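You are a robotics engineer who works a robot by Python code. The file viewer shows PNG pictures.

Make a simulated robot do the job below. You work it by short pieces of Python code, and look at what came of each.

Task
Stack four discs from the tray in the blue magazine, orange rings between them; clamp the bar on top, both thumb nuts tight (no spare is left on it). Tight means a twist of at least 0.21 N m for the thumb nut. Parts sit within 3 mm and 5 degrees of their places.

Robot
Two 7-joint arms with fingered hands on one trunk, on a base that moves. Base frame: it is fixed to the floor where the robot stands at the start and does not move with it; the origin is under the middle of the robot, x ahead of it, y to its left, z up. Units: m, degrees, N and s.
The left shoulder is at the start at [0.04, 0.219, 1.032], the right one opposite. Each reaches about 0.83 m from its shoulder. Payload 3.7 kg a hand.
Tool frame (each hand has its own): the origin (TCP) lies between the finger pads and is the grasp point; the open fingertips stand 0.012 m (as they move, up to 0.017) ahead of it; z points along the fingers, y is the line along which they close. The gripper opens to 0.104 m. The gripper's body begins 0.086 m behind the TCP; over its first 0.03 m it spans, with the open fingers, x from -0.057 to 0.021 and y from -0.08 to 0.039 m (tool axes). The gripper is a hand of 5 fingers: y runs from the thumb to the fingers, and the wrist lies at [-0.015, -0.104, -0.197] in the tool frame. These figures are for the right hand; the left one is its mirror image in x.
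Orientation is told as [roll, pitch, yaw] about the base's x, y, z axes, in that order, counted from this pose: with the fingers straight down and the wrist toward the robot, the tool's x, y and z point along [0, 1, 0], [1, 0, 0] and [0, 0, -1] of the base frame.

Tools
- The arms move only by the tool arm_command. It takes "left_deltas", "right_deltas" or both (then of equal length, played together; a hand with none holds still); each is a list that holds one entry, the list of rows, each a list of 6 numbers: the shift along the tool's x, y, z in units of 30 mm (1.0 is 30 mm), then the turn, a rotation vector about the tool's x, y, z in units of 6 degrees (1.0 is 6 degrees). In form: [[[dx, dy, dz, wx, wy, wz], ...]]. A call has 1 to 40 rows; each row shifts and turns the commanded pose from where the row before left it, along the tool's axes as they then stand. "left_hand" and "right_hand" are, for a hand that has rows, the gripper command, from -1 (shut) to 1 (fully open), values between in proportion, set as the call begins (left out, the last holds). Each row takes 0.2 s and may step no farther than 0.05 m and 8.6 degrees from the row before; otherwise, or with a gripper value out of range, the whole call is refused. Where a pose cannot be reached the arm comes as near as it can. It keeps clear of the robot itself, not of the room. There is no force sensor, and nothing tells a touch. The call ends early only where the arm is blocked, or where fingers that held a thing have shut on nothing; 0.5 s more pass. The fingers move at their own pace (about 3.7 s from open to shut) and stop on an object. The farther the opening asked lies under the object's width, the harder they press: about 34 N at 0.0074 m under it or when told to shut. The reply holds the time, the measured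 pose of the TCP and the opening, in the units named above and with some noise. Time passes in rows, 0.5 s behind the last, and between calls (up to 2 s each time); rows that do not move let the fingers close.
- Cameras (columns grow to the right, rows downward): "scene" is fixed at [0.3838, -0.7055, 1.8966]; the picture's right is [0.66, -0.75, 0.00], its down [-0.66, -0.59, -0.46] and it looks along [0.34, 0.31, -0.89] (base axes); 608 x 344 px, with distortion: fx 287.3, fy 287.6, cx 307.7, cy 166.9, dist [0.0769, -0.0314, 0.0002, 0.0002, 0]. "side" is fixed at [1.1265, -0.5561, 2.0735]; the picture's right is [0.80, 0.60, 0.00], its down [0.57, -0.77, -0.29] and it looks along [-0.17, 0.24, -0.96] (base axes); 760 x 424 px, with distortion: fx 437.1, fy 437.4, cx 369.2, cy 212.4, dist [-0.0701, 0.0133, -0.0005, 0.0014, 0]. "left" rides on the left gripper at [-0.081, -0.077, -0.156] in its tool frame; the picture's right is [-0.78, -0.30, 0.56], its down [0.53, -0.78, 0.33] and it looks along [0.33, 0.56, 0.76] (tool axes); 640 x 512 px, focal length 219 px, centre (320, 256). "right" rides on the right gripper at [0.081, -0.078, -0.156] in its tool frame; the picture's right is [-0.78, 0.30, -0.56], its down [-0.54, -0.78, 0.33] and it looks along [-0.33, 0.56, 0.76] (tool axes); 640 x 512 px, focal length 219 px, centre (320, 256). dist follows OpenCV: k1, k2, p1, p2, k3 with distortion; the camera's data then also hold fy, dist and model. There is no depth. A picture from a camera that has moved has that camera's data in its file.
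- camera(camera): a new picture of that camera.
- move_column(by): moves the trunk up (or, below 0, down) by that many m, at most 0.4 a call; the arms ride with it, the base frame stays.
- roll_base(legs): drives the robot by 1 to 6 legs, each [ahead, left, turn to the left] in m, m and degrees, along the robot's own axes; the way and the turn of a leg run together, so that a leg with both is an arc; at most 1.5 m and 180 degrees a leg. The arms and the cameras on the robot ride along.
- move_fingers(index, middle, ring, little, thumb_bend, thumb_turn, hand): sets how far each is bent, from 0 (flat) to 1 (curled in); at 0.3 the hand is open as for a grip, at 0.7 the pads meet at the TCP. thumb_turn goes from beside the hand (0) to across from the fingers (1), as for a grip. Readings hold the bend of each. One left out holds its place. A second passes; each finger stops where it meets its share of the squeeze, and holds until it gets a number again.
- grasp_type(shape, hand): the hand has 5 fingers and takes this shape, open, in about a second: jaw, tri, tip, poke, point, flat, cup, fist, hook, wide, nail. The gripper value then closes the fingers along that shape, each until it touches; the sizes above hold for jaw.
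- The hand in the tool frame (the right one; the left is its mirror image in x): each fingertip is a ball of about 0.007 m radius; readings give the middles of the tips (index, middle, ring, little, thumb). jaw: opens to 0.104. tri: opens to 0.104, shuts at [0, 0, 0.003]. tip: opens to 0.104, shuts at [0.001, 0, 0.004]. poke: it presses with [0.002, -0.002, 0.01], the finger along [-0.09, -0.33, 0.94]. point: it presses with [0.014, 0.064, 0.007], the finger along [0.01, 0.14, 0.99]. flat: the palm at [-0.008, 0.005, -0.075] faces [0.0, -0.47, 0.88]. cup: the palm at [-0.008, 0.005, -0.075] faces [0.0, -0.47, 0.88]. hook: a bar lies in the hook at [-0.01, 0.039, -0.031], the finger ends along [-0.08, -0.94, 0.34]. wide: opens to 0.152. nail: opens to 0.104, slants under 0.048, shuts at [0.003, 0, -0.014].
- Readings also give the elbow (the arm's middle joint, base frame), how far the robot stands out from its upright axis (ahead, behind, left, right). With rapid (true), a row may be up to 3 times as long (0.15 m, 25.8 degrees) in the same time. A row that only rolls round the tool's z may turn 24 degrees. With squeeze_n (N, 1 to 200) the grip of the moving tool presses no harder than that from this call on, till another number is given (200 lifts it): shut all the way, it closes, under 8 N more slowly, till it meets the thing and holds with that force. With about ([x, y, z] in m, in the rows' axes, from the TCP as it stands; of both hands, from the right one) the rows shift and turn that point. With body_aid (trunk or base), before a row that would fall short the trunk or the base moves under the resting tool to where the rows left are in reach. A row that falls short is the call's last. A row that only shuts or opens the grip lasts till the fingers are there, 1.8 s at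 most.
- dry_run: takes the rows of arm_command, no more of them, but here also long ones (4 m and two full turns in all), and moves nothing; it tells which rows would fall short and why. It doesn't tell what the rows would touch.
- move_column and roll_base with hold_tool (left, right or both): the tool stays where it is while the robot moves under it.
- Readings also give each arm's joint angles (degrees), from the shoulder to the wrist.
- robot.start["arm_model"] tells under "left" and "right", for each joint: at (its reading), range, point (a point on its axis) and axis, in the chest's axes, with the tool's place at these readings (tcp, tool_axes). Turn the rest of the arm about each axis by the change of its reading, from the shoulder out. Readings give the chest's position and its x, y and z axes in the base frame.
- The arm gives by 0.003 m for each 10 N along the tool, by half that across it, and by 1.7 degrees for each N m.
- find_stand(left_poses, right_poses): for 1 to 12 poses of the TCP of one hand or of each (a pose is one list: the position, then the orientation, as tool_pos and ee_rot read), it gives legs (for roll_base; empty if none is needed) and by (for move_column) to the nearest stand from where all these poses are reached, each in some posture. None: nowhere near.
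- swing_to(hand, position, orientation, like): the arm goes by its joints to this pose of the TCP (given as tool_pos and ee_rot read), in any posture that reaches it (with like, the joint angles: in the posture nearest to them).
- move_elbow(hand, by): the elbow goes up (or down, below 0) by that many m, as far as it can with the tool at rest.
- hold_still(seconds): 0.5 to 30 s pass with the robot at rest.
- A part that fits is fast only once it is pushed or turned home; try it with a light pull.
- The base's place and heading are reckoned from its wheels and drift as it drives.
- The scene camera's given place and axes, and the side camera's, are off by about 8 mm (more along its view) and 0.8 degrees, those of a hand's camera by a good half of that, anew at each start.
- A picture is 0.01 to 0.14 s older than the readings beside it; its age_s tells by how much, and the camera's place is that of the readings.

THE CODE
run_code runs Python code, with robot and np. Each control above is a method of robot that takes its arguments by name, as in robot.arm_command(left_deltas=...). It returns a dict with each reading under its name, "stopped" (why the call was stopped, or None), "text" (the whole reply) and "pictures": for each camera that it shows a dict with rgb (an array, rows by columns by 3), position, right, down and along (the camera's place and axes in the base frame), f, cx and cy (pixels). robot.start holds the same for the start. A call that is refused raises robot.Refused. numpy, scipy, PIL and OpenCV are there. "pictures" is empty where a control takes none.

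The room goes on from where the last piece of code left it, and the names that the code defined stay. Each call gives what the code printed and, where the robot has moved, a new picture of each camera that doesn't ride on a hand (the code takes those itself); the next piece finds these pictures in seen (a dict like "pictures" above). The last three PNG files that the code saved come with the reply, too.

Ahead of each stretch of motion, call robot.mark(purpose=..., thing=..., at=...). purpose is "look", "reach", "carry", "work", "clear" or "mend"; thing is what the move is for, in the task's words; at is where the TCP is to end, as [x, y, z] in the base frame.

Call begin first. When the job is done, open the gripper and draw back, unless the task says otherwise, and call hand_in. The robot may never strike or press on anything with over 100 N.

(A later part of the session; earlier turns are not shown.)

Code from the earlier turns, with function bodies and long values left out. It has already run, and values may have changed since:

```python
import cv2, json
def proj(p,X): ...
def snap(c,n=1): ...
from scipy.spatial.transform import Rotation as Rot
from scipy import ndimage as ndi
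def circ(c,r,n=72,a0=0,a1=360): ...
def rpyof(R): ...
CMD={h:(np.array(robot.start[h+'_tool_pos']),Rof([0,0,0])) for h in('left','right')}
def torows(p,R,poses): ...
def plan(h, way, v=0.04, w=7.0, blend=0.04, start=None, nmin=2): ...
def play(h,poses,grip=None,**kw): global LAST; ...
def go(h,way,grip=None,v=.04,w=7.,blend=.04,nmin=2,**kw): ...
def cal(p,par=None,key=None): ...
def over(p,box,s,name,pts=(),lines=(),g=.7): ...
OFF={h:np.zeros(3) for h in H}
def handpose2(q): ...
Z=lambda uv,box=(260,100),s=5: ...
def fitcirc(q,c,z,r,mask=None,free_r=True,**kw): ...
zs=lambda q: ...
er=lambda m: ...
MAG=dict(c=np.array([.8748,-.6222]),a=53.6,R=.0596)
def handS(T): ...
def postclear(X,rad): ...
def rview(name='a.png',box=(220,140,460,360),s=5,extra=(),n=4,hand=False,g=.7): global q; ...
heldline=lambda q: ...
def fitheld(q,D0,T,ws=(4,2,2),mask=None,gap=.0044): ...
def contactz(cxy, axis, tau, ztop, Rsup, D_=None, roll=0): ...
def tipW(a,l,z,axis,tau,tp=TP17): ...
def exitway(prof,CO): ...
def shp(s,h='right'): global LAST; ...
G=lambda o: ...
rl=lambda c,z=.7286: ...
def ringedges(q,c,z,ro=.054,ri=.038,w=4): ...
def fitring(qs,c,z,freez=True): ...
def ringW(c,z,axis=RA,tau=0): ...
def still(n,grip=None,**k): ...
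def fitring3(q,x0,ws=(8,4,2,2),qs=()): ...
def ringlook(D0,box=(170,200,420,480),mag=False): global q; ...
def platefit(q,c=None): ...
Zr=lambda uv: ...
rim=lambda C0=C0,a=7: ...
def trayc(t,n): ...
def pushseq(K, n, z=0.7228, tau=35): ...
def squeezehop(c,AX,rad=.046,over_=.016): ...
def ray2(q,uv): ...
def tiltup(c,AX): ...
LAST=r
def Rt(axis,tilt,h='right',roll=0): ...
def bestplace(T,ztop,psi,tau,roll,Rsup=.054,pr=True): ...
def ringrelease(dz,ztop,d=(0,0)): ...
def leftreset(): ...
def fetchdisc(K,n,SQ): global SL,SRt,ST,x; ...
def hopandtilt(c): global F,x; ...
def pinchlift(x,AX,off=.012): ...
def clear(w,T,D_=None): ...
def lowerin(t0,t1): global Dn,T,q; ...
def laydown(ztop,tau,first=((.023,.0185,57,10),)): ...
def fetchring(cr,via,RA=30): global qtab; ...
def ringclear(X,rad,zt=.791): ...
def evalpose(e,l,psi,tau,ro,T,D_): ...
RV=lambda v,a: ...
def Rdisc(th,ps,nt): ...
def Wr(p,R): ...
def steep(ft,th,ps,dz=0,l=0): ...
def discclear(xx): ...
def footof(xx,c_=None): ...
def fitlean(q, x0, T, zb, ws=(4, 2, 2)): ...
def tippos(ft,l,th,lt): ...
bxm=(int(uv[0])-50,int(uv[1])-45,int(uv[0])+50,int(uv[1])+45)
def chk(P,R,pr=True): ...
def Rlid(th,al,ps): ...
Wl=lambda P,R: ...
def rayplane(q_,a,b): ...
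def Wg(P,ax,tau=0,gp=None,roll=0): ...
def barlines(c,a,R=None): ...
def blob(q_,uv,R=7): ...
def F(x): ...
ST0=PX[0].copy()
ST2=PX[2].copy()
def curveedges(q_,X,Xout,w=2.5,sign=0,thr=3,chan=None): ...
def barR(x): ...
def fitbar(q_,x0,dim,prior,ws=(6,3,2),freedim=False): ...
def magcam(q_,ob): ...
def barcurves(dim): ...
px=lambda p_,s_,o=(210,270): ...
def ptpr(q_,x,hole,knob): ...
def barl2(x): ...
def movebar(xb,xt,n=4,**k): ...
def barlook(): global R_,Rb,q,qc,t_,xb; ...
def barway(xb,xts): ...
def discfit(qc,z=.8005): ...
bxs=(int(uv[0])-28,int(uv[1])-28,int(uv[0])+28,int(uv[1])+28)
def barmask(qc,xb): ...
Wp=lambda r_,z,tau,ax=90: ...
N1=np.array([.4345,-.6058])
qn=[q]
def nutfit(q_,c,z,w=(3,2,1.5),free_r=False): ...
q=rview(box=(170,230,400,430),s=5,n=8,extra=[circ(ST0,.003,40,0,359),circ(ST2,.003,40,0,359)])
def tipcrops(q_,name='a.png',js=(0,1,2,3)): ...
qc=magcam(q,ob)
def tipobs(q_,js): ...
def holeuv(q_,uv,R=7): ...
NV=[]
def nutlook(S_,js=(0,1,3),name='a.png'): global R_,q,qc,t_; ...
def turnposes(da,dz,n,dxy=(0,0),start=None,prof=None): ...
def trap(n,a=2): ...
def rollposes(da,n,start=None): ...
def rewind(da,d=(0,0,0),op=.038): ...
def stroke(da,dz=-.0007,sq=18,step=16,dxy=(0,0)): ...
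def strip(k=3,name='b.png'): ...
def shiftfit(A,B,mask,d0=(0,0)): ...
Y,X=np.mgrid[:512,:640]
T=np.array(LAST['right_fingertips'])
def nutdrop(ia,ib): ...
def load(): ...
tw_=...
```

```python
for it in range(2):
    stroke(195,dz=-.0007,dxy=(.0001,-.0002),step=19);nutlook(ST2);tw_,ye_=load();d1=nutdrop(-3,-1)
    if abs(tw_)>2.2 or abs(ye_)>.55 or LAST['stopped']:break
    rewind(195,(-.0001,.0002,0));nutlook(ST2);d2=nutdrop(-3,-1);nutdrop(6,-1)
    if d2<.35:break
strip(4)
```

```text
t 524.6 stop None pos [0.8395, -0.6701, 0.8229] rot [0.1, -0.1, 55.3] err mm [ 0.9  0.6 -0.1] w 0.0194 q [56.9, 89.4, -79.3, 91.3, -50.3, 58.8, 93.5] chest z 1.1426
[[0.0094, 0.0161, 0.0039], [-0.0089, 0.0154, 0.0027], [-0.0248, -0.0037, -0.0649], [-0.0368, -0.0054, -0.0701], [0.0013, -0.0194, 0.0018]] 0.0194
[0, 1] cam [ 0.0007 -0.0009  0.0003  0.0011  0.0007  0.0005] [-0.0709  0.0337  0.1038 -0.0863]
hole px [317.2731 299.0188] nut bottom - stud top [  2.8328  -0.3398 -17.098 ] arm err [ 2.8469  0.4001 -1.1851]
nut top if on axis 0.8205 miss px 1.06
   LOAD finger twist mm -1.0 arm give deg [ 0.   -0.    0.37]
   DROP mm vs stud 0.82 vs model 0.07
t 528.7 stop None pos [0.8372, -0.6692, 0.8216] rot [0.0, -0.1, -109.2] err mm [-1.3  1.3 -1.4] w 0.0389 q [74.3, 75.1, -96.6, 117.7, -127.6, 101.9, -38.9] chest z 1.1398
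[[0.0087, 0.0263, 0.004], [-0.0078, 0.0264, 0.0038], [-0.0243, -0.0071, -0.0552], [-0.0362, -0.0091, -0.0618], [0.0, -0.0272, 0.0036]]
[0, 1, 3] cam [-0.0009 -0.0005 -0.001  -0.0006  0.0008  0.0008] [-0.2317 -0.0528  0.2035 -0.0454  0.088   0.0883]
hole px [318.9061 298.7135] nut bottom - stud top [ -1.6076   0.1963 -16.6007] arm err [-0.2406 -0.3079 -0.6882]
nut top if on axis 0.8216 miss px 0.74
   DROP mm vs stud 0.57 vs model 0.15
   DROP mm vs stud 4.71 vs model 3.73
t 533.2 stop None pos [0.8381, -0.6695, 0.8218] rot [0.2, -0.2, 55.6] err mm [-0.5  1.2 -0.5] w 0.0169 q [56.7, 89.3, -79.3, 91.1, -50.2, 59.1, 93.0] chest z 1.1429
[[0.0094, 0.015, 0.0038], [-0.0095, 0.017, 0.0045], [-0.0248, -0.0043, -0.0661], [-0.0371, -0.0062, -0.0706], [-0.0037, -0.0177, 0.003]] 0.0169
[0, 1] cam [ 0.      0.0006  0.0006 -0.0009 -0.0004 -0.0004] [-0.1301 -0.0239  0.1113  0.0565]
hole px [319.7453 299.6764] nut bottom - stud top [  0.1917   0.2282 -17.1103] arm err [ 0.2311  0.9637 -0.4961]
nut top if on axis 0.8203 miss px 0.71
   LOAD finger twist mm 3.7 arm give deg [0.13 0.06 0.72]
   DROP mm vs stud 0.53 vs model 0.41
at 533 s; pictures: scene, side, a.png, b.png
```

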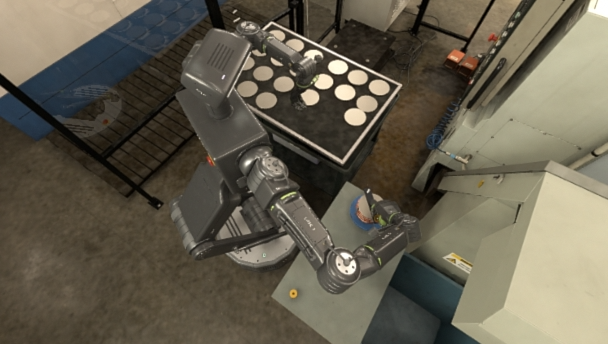

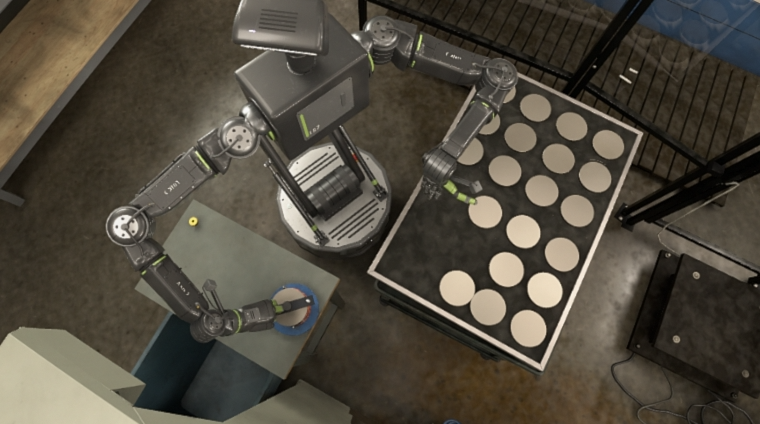

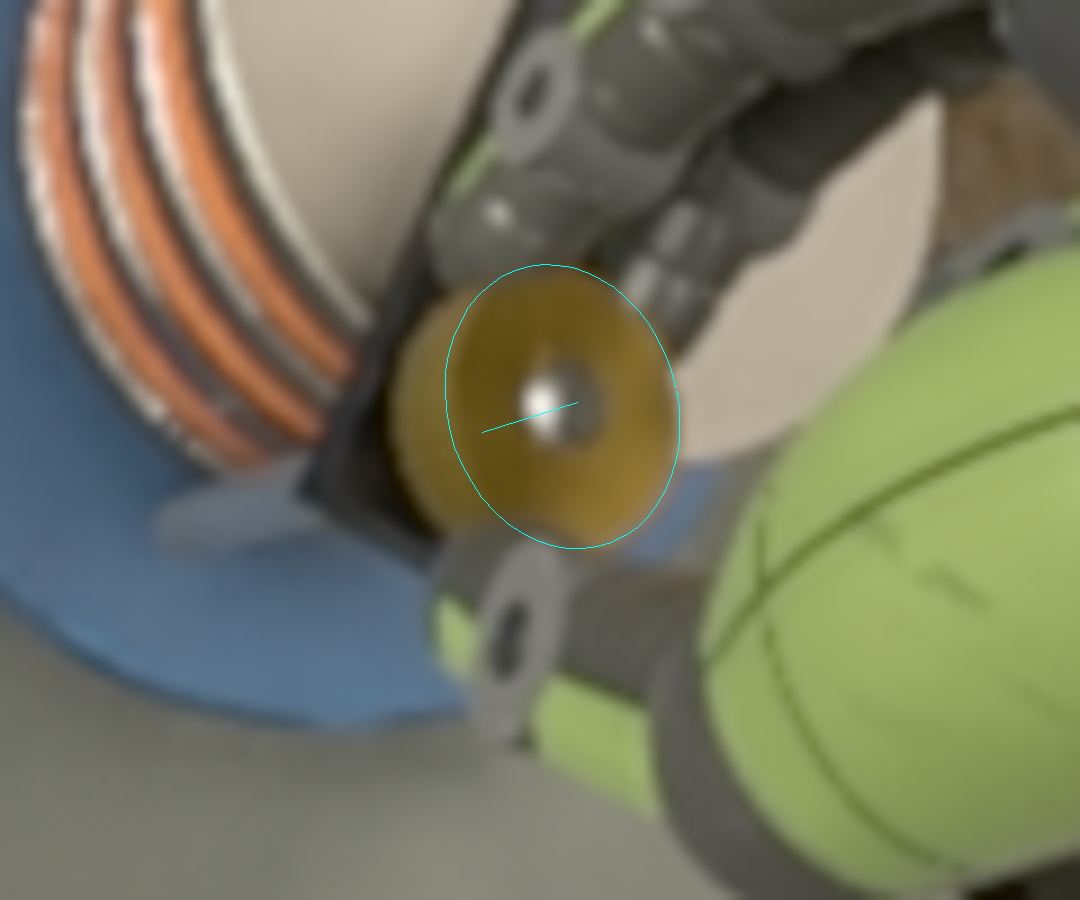

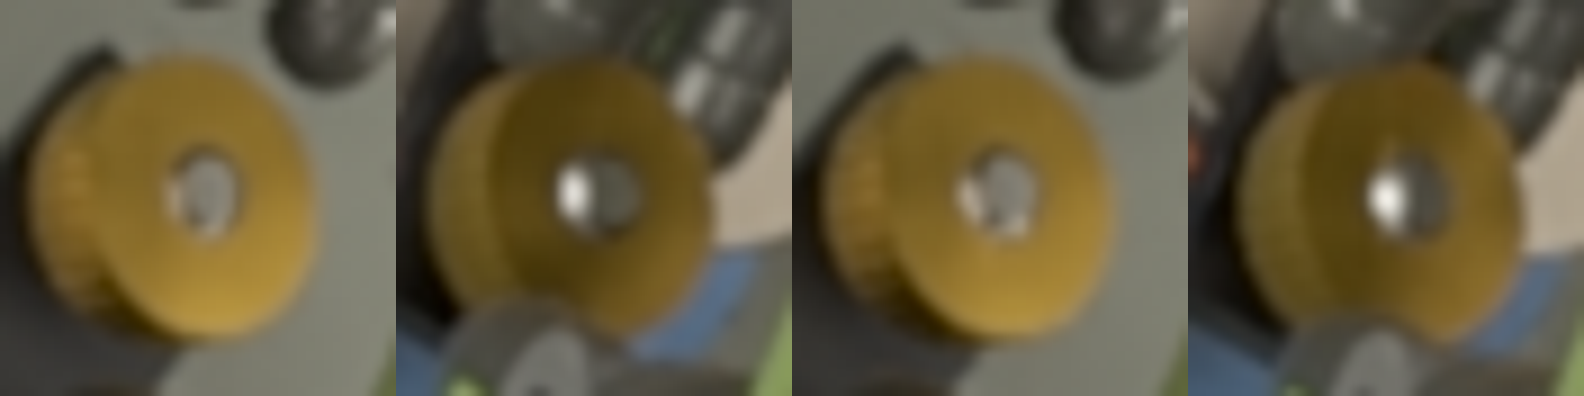

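```python
AXN=10;p0,R0=CMD['right'];PFAR=p0.copy()
ps=[(p0,R0)]+plan('right',[Wg([*ST2[:2],.88],-115),Wg([.62,-.66,.87],-45),Wg([*N1,.82],AXN-6),Wg([*N1,.7545],AXN)],v=.036,w=7.8,blend=.03)
t=robot.dry_run(right_deltas=[torows(*CMD['right'],ps)])['text'];print(len(ps),t[:300]);assert t.startswith('every')
robot.mark(purpose='reach',thing='thumb nut',at=list(Wg([*N1,.732],AXN)[:3]))
r=play('right',ps,grip=G(.044));print(r['right_fingertips'])
q=rview(box=(240,230,400,370),s=7,extra=[circ([*N1,.736],.0138,50,0,359)],n=6);e_=handpose2(q)[0]-(CMD['right'][0]-OFF['right']);print(e_)
o=fitcirc(q,N1,.736,.0138,sign=-1,chan=[1,0,0]);print(o);qn.append(q)
sc=cal(snap('scene',8));sdq=cal(snap('side',8))
over(sc,bxs,14,'b.png');over(sdq,bxm,9,'c.png',lines=[barlines([*MAG['c'],.8087],53.45)[0]])
```

```text
22 every row is in reach
right fingertips at the last pose, as now bent (base frame): [[0.421, -0.621, 0.752], [0.416, -0.604, 0.752], [0.433, -0.584, 0.822], [0.433, -0.572, 0.826], [0.451, -0.602, 0.753]]
t 539.3 stop None pos [0.4339, -0.6087, 0.7556] rot [-0.1, 0.3, -169.5] err mm [-1.6 -2.7 -2.5] w 0.0441 q [52.7, 117.9, -127.8, 133.1, -133.9, 66.9, 8.9] chest z 1.1419
[[0.0093, 0.029, 0.0039], [-0.0083, 0.0294, 0.0037], [-0.0256, -0.0065, -0.0547], [-0.036, -0.0078, -0.0617], [-0.0011, -0.0307, 0.0029]]
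[-0.0019 -0.0044 -0.0025]
(array([ 0.4346, -0.6081]), np.float64(0.013812839483569045), 120, 120)
at 539 s; pictures: scene, side, a.png, b.png, c.png
```

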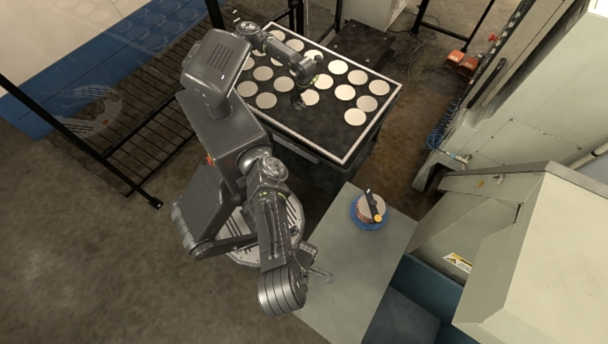

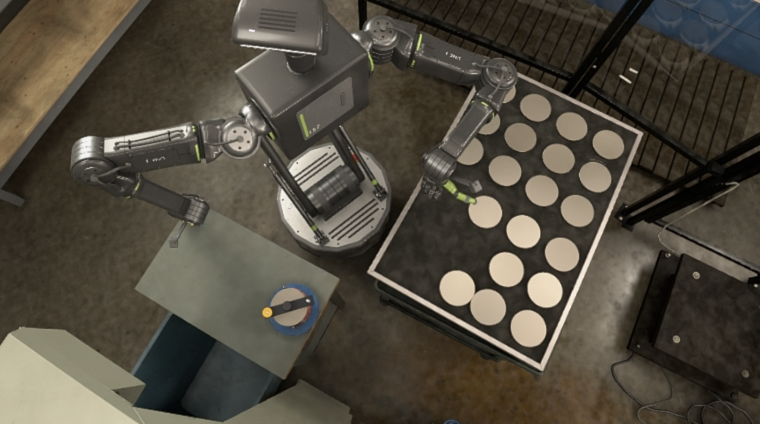

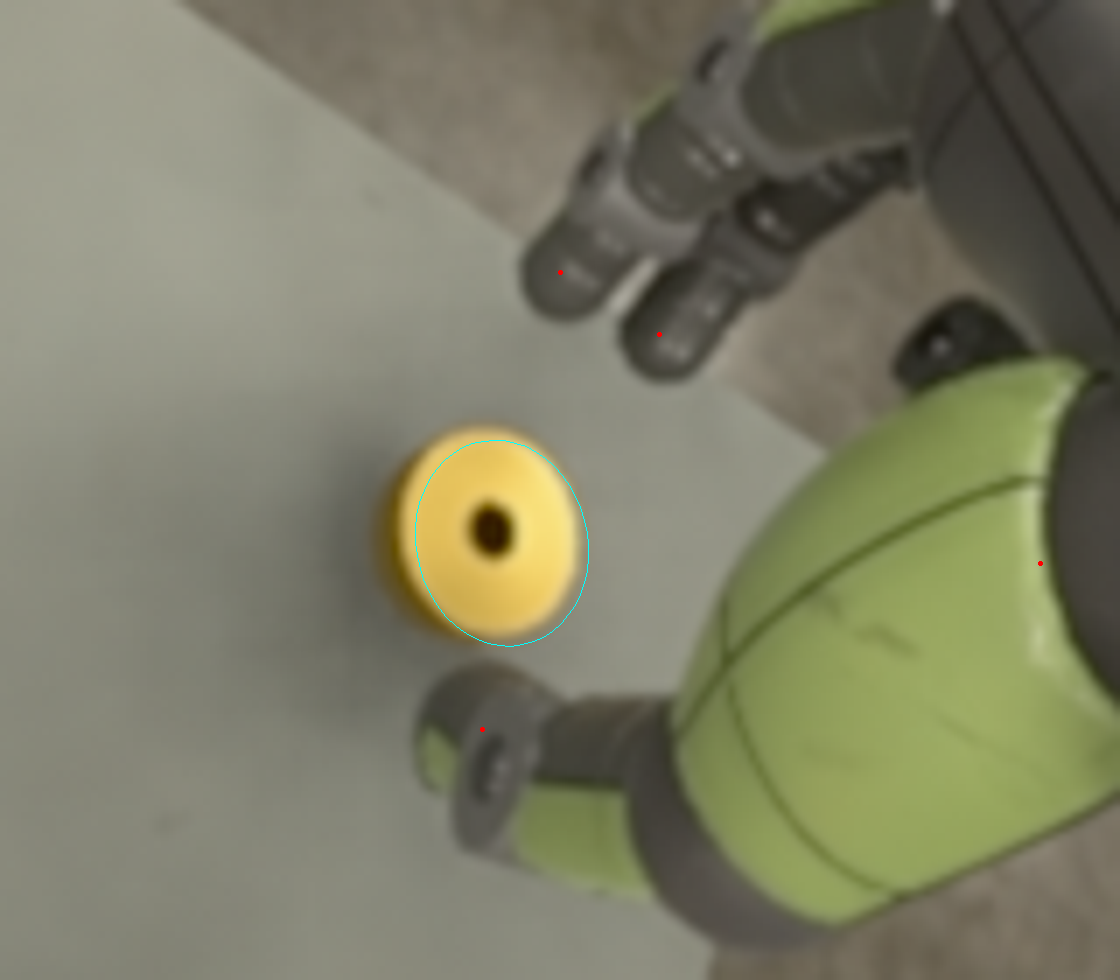

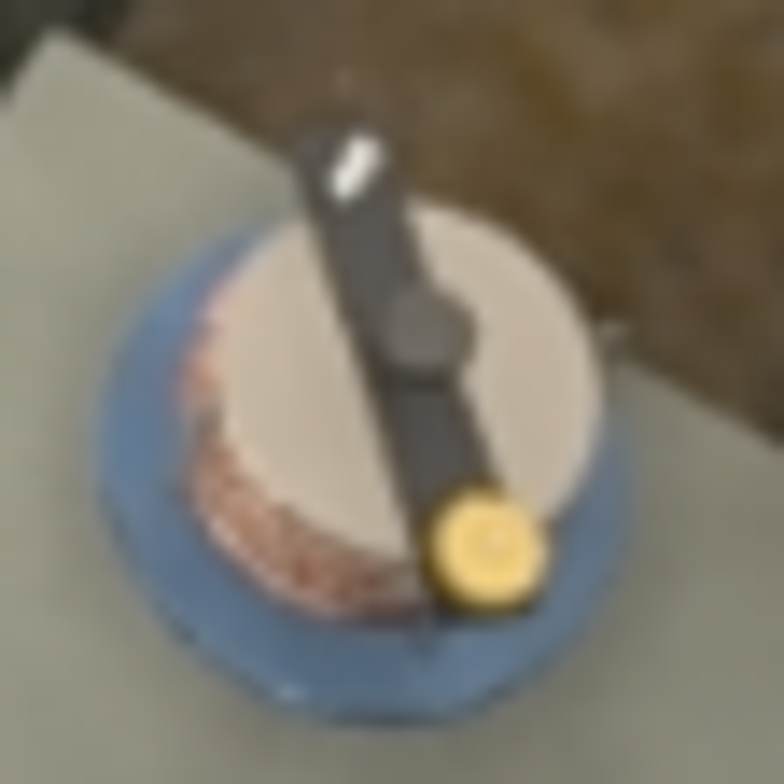

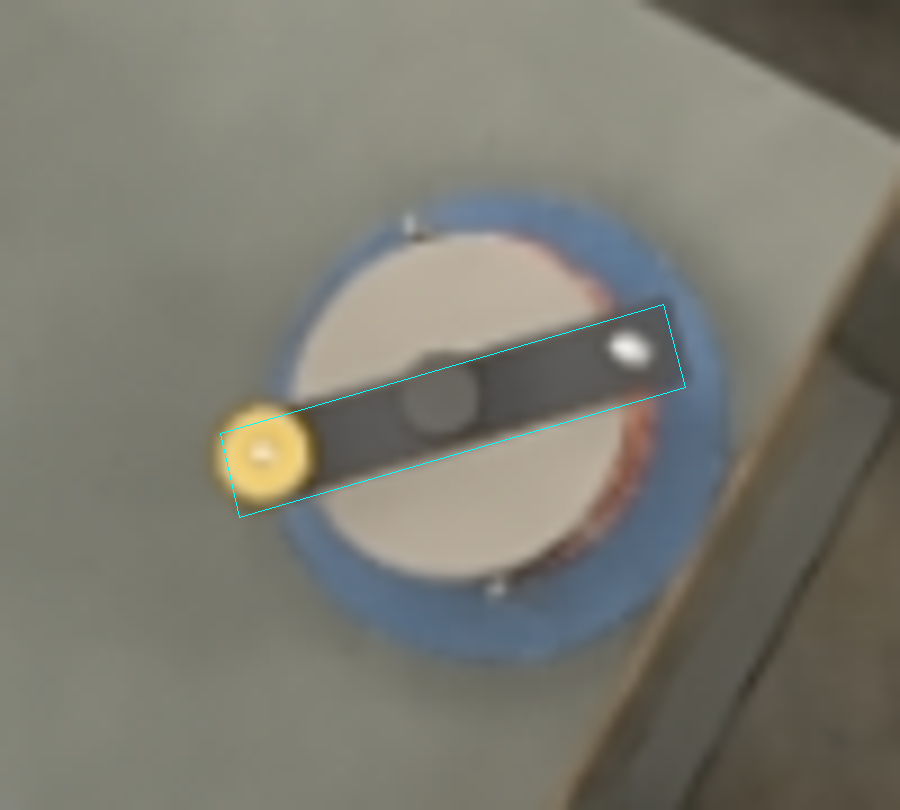

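```python
PN=o[0]-e_[:2]
r=go('right',[Wg([*PN,.7337],AXN)],grip=G(.036),v=.012,nmin=4);print(r['right_fingertips'])
r=still(1,-1,squeeze_n=14);print(r['right_fingertips'],r['right_gripper_width'])
q=rview('b.png',box=(270,260,370,360),s=8,n=6);t_,R_=handpose2(q);print(t_-(CMD['right'][0]-OFF['right']));qn.append(q)
o2=nutfit(q,o[0],.736);NT=(np.r_[o2[0],.736]-t_)@R_;print(o2,'in tool',NT,holeuv(q,proj(q,t_+R_@NT)))
assert o2[2]>55 and np.abs(NT[:2]).max()<.0025 and -.0045<NT[2]<.001
NB=NT+[0,0,.0145];AX0=80
way=[Wg([*PN,.79],AXN),Wg([.62,-.66,.885],35),Wg([*ST0[:2],.885],AX0-6),Wg([ST0[0]-.0005,ST0[1]+.0003,.8435],AX0)]
ps=plan('right',way,v=.034,w=7.5,blend=.035);t=robot.dry_run(right_deltas=[torows(*CMD['right'],ps)])['text'];print(len(ps),t[:200])
assert t.startswith('every')
robot.mark(purpose='carry',thing='thumb nut',at=list(Wg([*ST0[:2],.825],AX0)[:3]))
r=play('right',ps);print(r['right_fingertips'],r['right_gripper_width'])
nutlook(ST0,js=(1,3));print(platefit(q),platefit(qc))
over(qc,(280,280,345,325),16,'c.png',g=.8,lines=[circ([*ST0[:2],z],.004,50,0,359) for z in(.8087,.815,.825)]+[circ(t_+R_@NT,.0035,50,0,359),circ(t_+R_@(NT+[0,0,.01]),.014,50,0,359)])
```

```text
t 540.7 stop None pos [0.4368, -0.6073, 0.7342] rot [-0.1, 0.3, -169.5] err mm [-0.6 -3.4 -3.1] w 0.0364 q [46.4, 110.4, -126.6, 130.4, -135.2, 62.5, 16.1] chest z 1.1418
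[[0.0079, 0.0244, 0.0029], [-0.0091, 0.0247, 0.0041], [-0.0256, -0.0065, -0.0547], [-0.0374, -0.0081, -0.0612], [0.0, -0.0257, 0.003]]
t 542.4 stop None pos [0.4368, -0.6073, 0.7341] rot [-0.1, 0.3, -169.5] err mm [-0.6 -3.4 -3.2] w 0.0209 q [46.5, 110.4, -126.6, 130.3, -135.1, 62.5, 16.1] chest z 1.1418
[[0.0094, 0.0175, 0.0036], [-0.0077, 0.0167, 0.0042], [-0.025, -0.0066, -0.0609], [-0.0366, -0.0066, -0.0673], [0.0003, -0.0186, 0.0025]] 0.0209
[-0.0022 -0.0043 -0.0027]
(array([ 0.4345, -0.6078]), np.float64(0.0138), 72, 87) in tool [-0.0002  0.0002 -0.0014] [321.3934 298.998 ]
21 every row is in reach
right fingertips at the last pose, as now bent (base frame): [[0.914, -0.591, 0.842], [0.897, -0.588, 0.842], [0.884, -0.562, 0.907], [0.873, -0.56, 0.913], [0.911, -0.555, 0.843
t 549.0 stop None pos [0.9089, -0.5725, 0.8456] rot [0.0, 0.0, -99.3] err mm [-0.5  2.  -1.5] w 0.0203 q [-61.0, 140.3, 30.9, 118.6, -104.0, 79.6, -20.7] chest z 1.1418
[[0.0088, 0.016, 0.003], [-0.0084, 0.0171, 0.0043], [-0.025, -0.0044, -0.0661], [-0.0366, -0.0049, -0.071], [0.0003, -0.0186, 0.0025]] 0.0203
[3] cam [-0.0003 -0.0005 -0.0001  0.0008 -0.0004  0.    ] [-0.0194 -0.0343]
hole px [321.873  299.1395] nut bottom - stud top [-2.5156  0.1124  6.264 ] arm err [-1.8933 -0.5076 -1.2519]
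nut top if on axis 0.8503 miss px 2.20
(array([ 0.8738, -0.622 ]), 28, 28) (array([ 0.8745, -0.6226]), 28, 28)
at 549 s; pictures: scene, side, b.png, a.png, c.png
```

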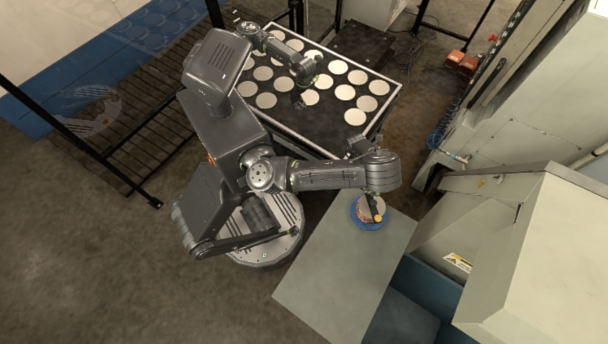

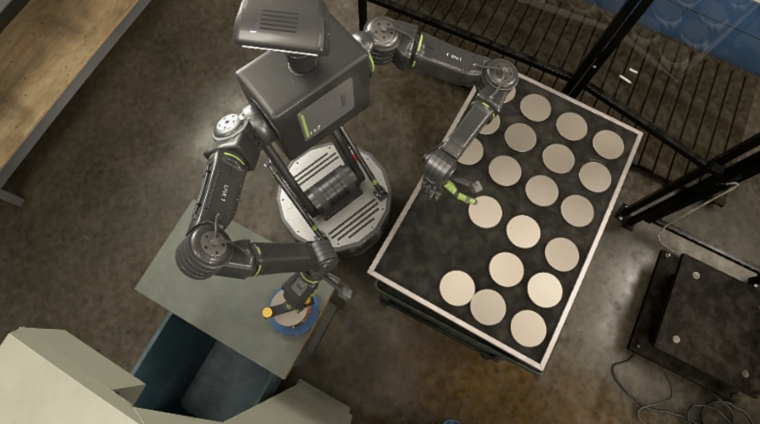

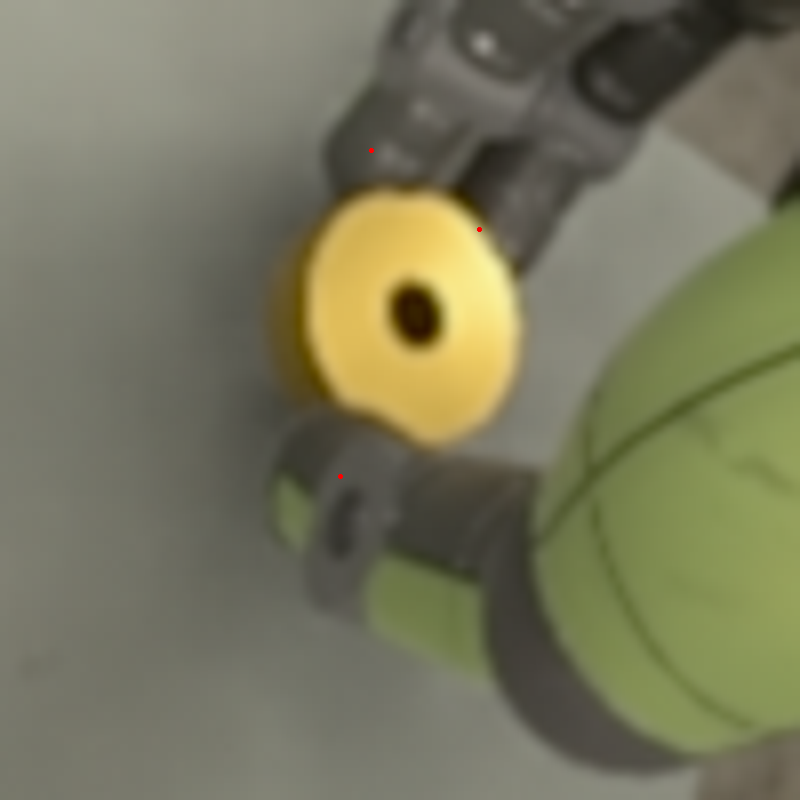

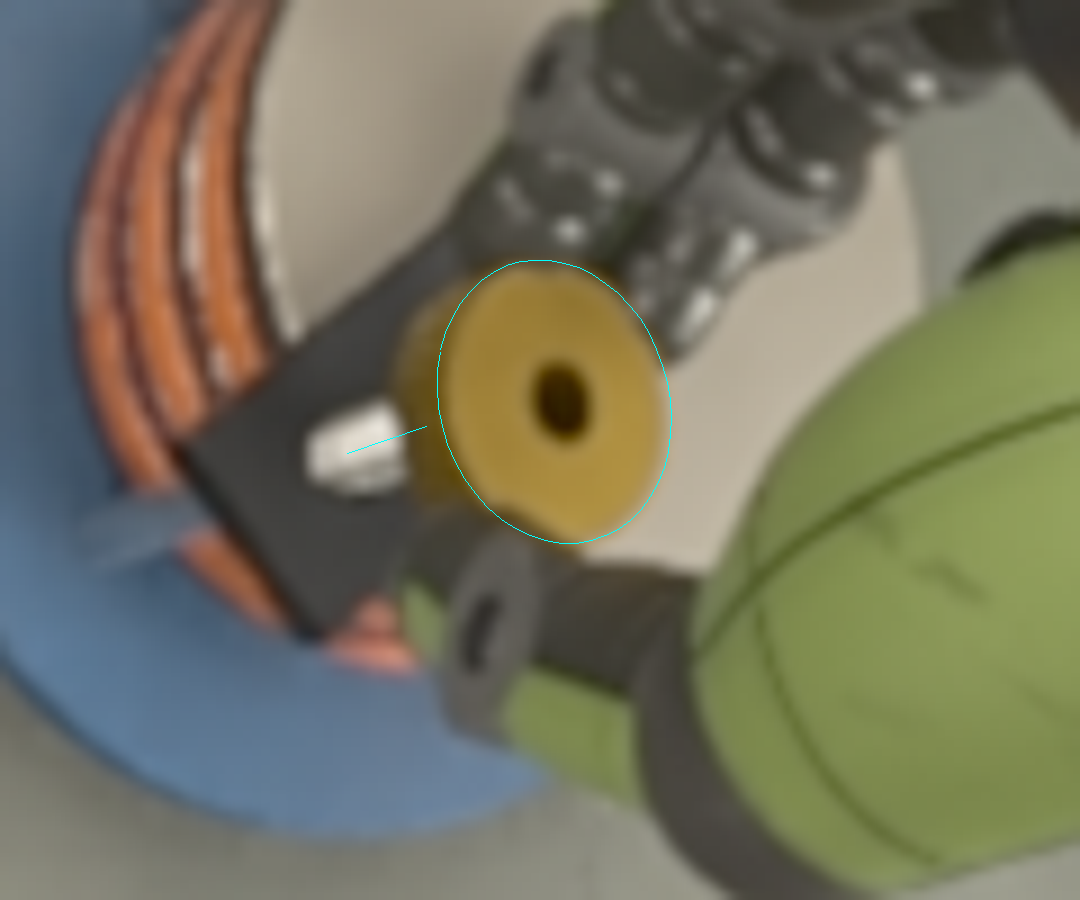

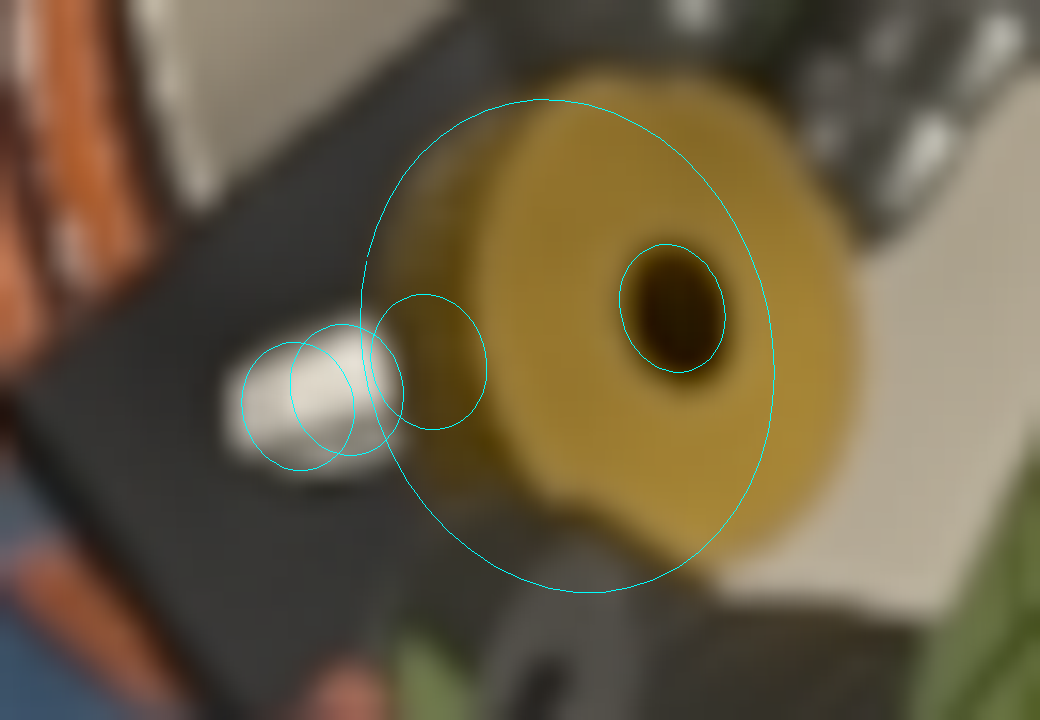

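```python
NT=NT+[-.00035,.0001,0];NB=NT+[0,0,.0145]
p0,R0=CMD['right']
r=play('right',[(p0+[.0027*f,.0002*f,-z],R0) for f,z in[(.35,.0005),(.8,.002),(1,.0038),(1,.0055),(1,.007),(1,.0085),(1,.0095)]]);print(r['right_fingertips'],r['right_elbow'])
nutlook(ST0,js=(1,3))
ps=turnposes(-205,-.011,28,prof=trap(28));print(robot.dry_run(right_deltas=[torows(*CMD['right'],ps)])['text'][:400])
```

```text
t 550.6 stop None pos [0.9095, -0.5736, 0.8366] rot [0.0, -0.1, -99.4] err mm [-2.6  0.7 -1. ] w 0.0204 q [-62.7, 141.1, 30.8, 117.4, -104.5, 78.8, -20.2] chest z 1.1418
[[0.0095, 0.0169, 0.0029], [-0.0084, 0.0171, 0.0043], [-0.025, -0.0044, -0.0661], [-0.0366, -0.0049, -0.071], [0.0003, -0.0186, 0.0025]] [0.7655, -0.6173, 1.2421]
[3] cam [ 0.0002 -0.0005 -0.      0.0008  0.0004  0.0001] [ 0.0164 -0.035 ]
hole px [322.0076 298.968 ] nut bottom - stud top [ 0.0043 -0.1295 -2.4718] arm err [-1.7052 -0.8977 -0.488 ]
nut top if on axis 0.8387 miss px 0.04
right hand would fall short: row 8, 11 (row 8: joint 1, 2 at its end (1 is at the shoulder); short by 0.002 m and 4.0 degrees; another posture of the arm reaches the last pose; with body_aid the robot looks for a place from which the rows are in reach)
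right fingertips at the last pose, as now bent (base frame): [[0.911, -0.553, 0.823], [0.926, -0.563, 0.821], [0.927, -0.59, 0.892], [0.936, -0.597
at 551 s; pictures: scene, side, a.png
```

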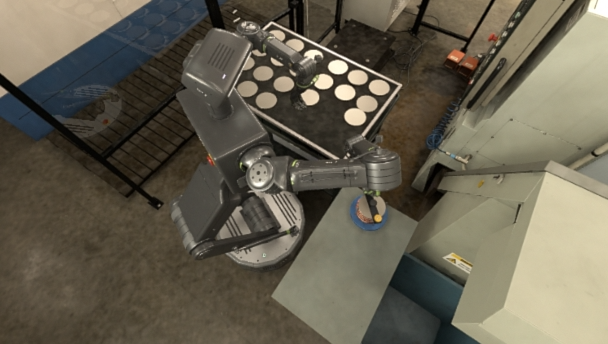

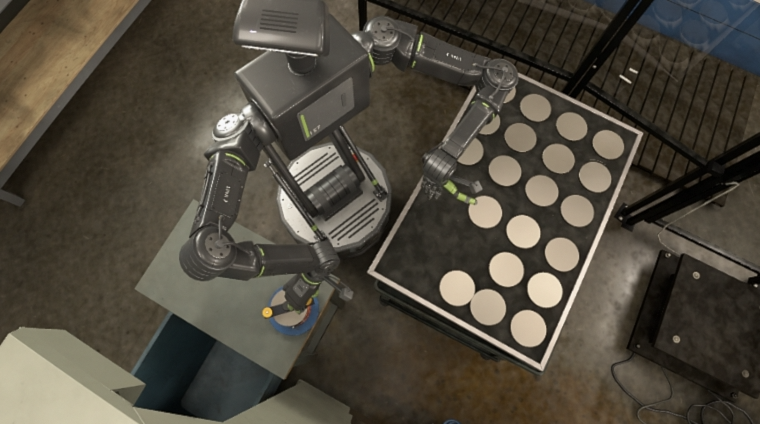

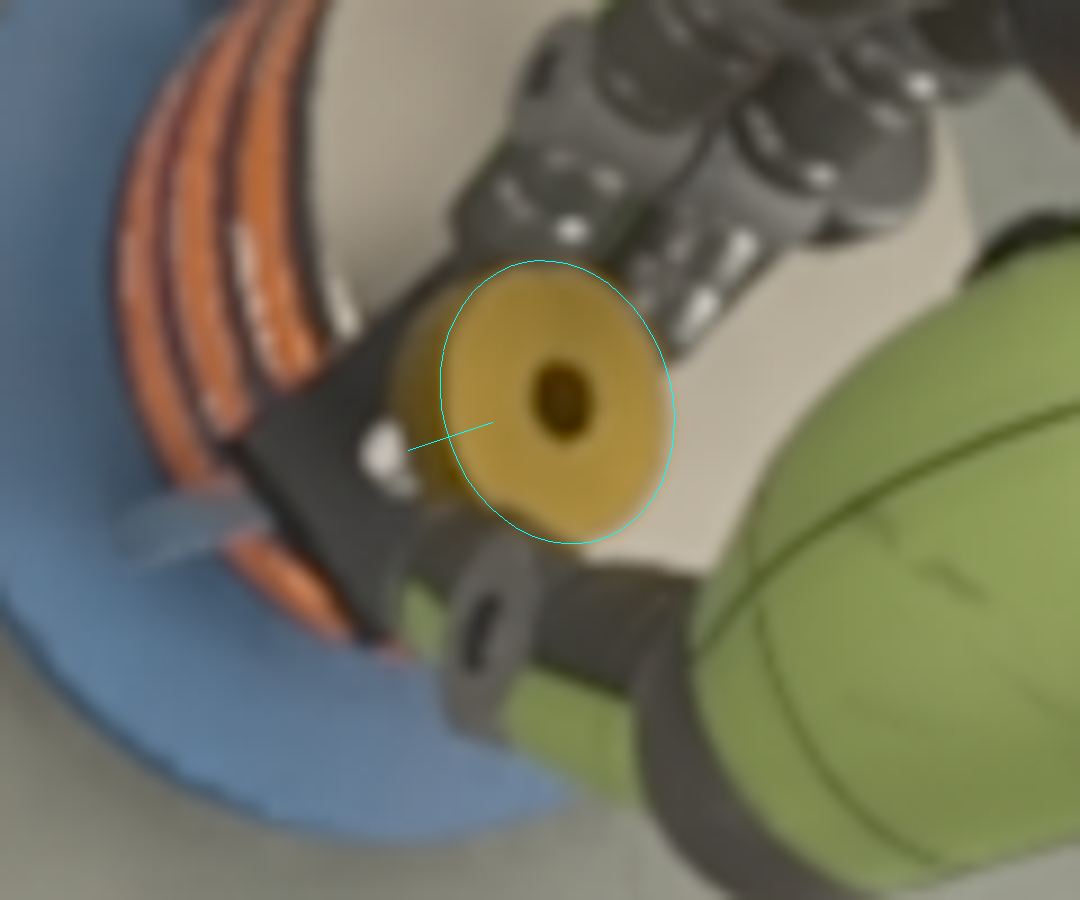

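```python
ps=turnposes(-35,-.0115,12,prof=trap(12));t=robot.dry_run(right_deltas=[torows(*CMD['right'],ps)])['text'];print(t[:200]);assert t.startswith('every')
robot.mark(purpose='work',thing='thumb nut',at=list(ps[-1][0]))
r=play('right',ps);print(r['right_fingertips'],r['right_elbow'])
nutlook(ST0,js=(1,3));strip(2)
p0,R0=CMD['right']
for sg in(1,-1):
    ps=[(p0,R0@RV([0,0,1],-sg*a)) for a in range(10,300,10)];print(robot.dry_run(right_deltas=[torows(*CMD['right'],ps)])['text'][:260])
```

```text
every row is in reach
right fingertips at the last pose, as now bent (base frame): [[0.905, -0.591, 0.822], [0.892, -0.579, 0.82], [0.895, -0.552, 0.891], [0.887, -0.543, 0.896], [0.923, -0.56, 0.822]
t 553.5 stop None pos [0.9098, -0.5748, 0.8267] rot [0.2, 0.4, -134.5] err mm [-2.3 -0.1  0.6] w 0.0198 q [-66.5, 146.1, 31.7, 102.5, -80.0, 80.5, -5.4] chest z 1.1419
[[0.0094, 0.0167, 0.0043], [-0.0087, 0.017, 0.0033], [-0.025, -0.0044, -0.0661], [-0.0366, -0.0049, -0.071], [0.0003, -0.0186, 0.0025]] [0.792, -0.5985, 1.2349]
[3] cam [-0.0021 -0.0025 -0.0008  0.0034 -0.003   0.0003] [-0.1268 -0.1485]
hole px [322.7255 298.5786] nut bottom - stud top [  1.654   -2.701  -12.3303] arm err [-0.1535 -3.4828  1.158 ]
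nut top if on axis 0.8277 miss px 3.03
right hand would fall short: row 23, 24, 25, 26, 27, 28, 29 (row 23: joint 2, 5 at its end (1 is at the shoulder); short by 0.002 m and 3.0 degrees; another posture of the arm reaches the last pose; with body_aid the robot looks for a place from which the rows
right hand would fall short: row 1, 2, 3, 4, 5, 6, 7, 8 (row 1: joint 1, 2 at its end (1 is at the shoulder); short by 0.002 m and 10.0 degrees; another posture of the arm reaches the last pose; with body_aid the robot looks for a place from which the rows are
at 553 s; pictures: scene, side, a.png, b.png
```

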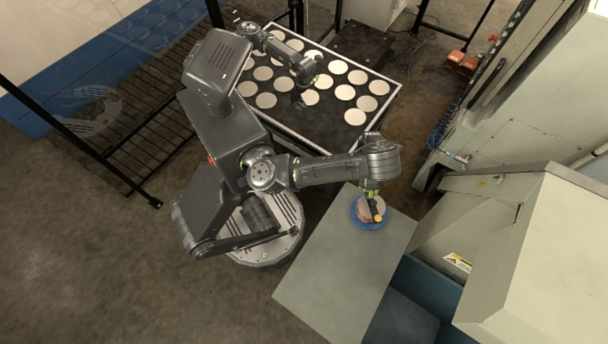

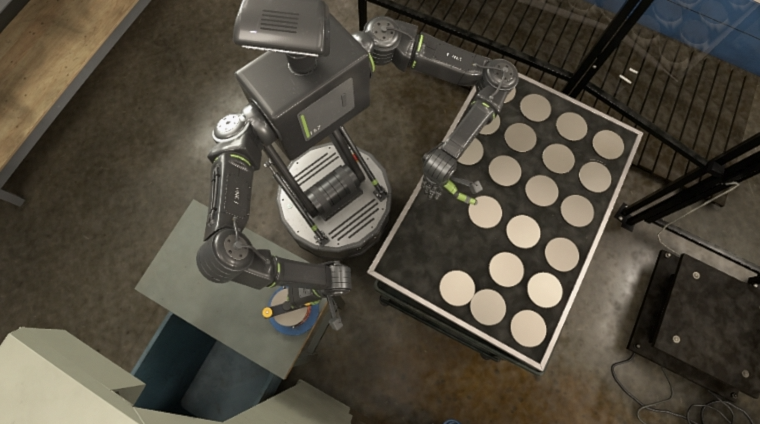

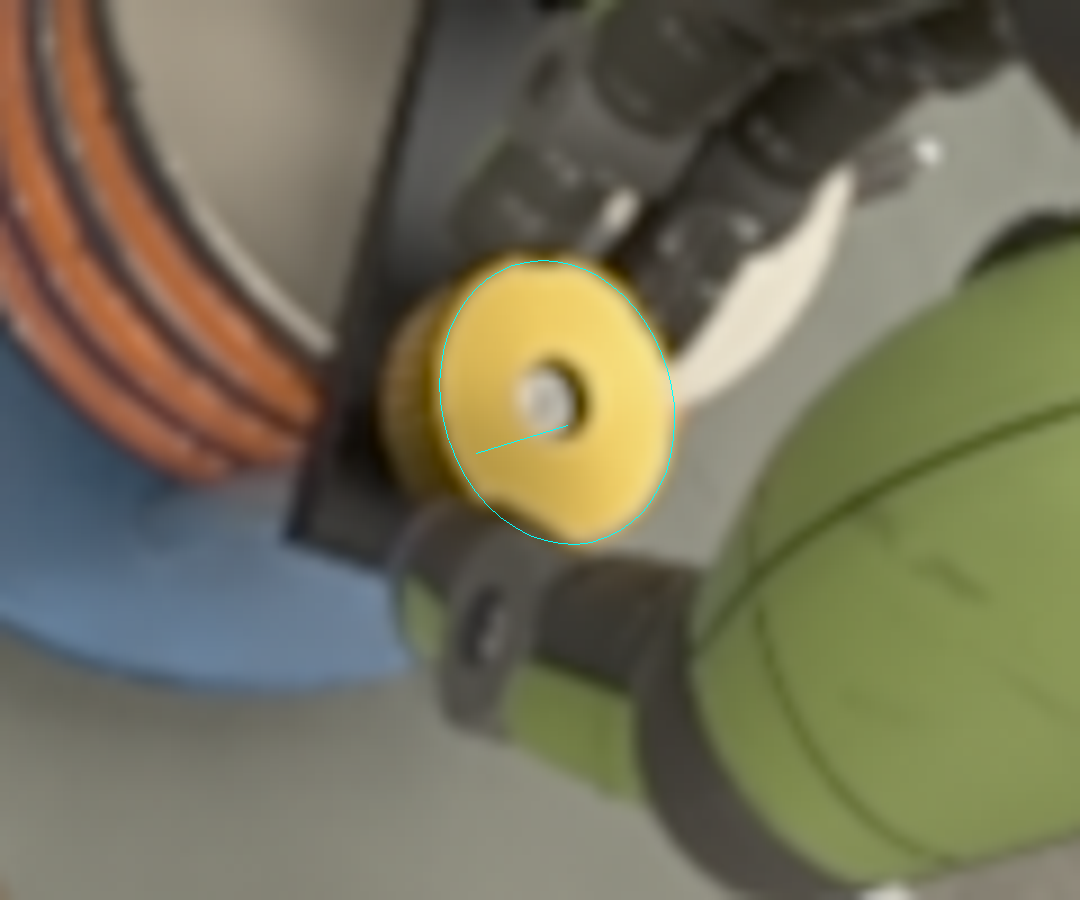

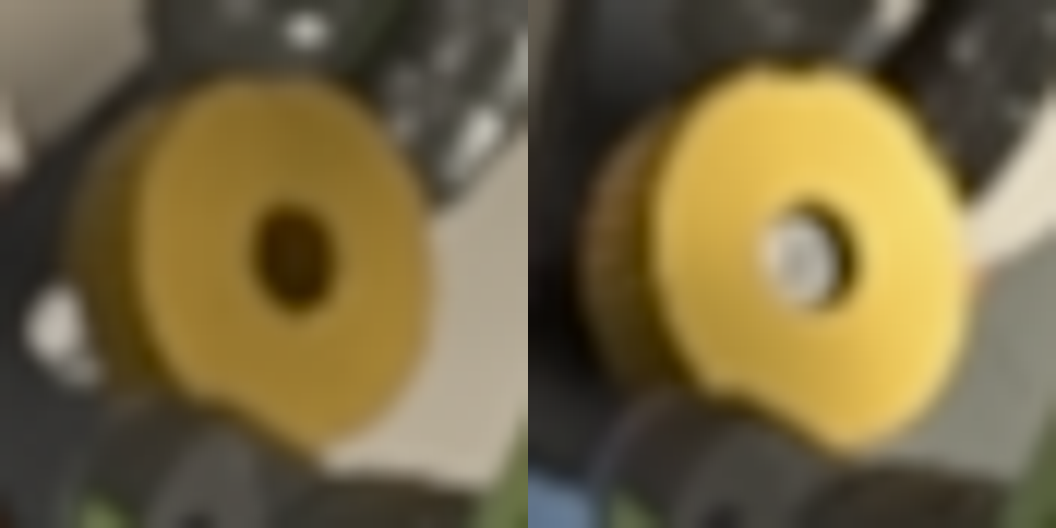

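```python
rewind(205,(0,0,.0015));print(LAST['right_elbow'])
nutlook(ST0,js=());iA=len(NV)-1
st=fitcirc(q,ST0[:2],ST0[2],.003,sign=-1,chan=[0,0,1]);print(st,'stud in tool',(np.r_[st[0],ST0[2]]-t_)@R_*1e3,'tcp - stud',(t_[:2]-st[0])*1e3,t_[2])
```

```text
t 557.6 stop None pos [0.91, -0.5734, 0.8257] rot [-0.1, -0.2, 70.7] err mm [-2.1  1.3 -1.9] w 0.0386 q [-53.1, 139.4, -4.1, 95.4, -161.3, -43.7, -134.1] chest z 1.1415
[[0.009, 0.0262, 0.0039], [-0.0086, 0.0253, 0.0048], [-0.0252, -0.0075, -0.0565], [-0.0358, -0.0079, -0.062], [0.0001, -0.0275, 0.0028]]
[0.7348, -0.6273, 1.2728]
[] hole px [321.4522 300.6991] nut bottom - stud top [  0.9344   2.221  -13.7212] arm err [-2.001   1.4949 -1.7387]
nut top if on axis 0.8281 miss px 0.36
(array([ 0.9077, -0.5753]), np.float64(0.0029701720579313313), 120, 120) stud in tool [ 1.0226 -2.8708 -0.6302] tcp - stud [1.919  2.3686] 0.8258612809056505
at 558 s; pictures: scene, side, a.png
```

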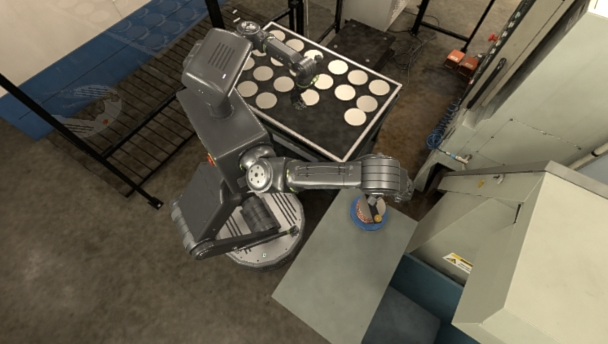

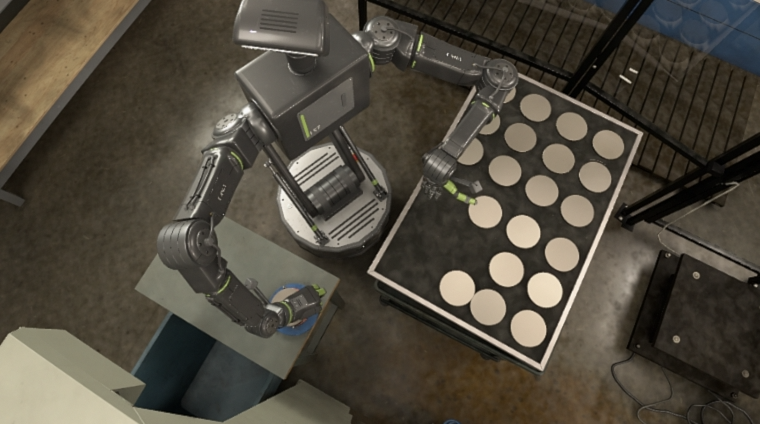

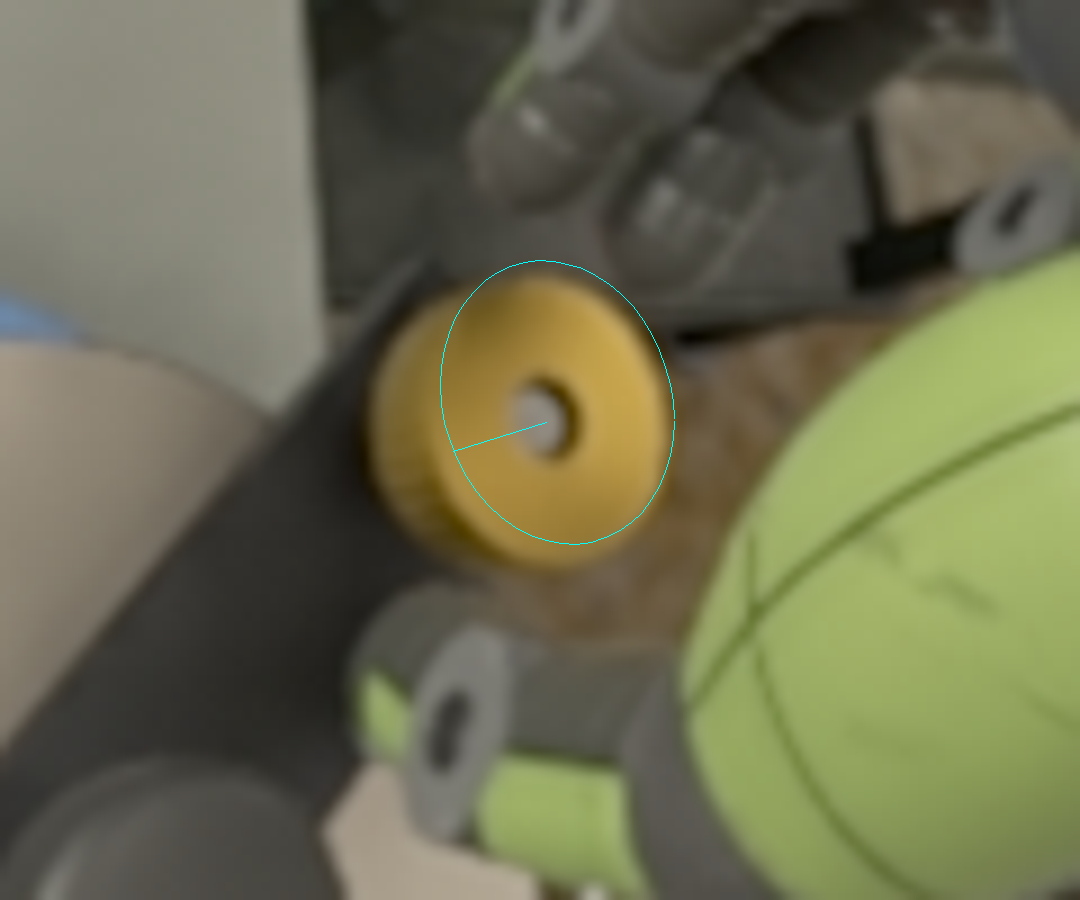

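```python
stroke(195,dz=-.0016,dxy=(-.0009,-.0013),step=17);nutlook(ST0,js=());load()
st=fitcirc(q,ST0[:2],ST0[2],.003,sign=-1,chan=[0,0,1]);print('tcp - stud',(t_[:2]-st[0])*1e3,t_[2])
assert not LAST['stopped']
rewind(195,(0,0,.0008));nutlook(ST0,js=());nutdrop(iA,-1);strip(3)
```

```text
t 562.5 stop None pos [0.9077, -0.5762, 0.8253] rot [0.2, -0.1, -124.4] err mm [-3.5 -0.2 -0.7] w 0.0161 q [-66.4, 145.2, 31.7, 106.5, -87.5, 80.0, -8.9] chest z 1.1425
[[0.01, 0.013, 0.0032], [-0.0088, 0.0128, 0.0037], [-0.0245, -0.0047, -0.0658], [-0.0369, -0.006, -0.0713], [0.0003, -0.021, 0.0025]] 0.0161
[] hole px [321.4221 301.0914] nut bottom - stud top [ -4.6255  -1.2319 -13.9378] arm err [-5.4114 -0.582  -0.3537]
nut top if on axis 0.8319 miss px 1.34
   LOAD finger twist mm 0.3 arm give deg [-0.13  0.    0.65]
tcp - stud [-2.4123 -1.8068] 0.825646312012092
t 566.6 stop None pos [0.9085, -0.5747, 0.8263] rot [0.1, -0.4, 70.7] err mm [-2.7  1.3 -0.5] w 0.0396 q [-53.4, 140.1, -5.0, 95.1, -159.5, -44.6, -135.7] chest z 1.1421
[[0.0092, 0.0263, 0.0041], [-0.009, 0.0277, 0.0044], [-0.0248, -0.0069, -0.055], [-0.0362, -0.0084, -0.0623], [0.0003, -0.0268, 0.0026]]
[] hole px [322.2894 299.3364] nut bottom - stud top [  1.2247   1.5334 -15.3668] arm err [-0.7983  2.0369 -2.5845]
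nut top if on axis 0.8282 miss px 0.42
   DROP mm vs stud 0.78 vs model -0.02
at 567 s; pictures: scene, side, a.png, b.png
```

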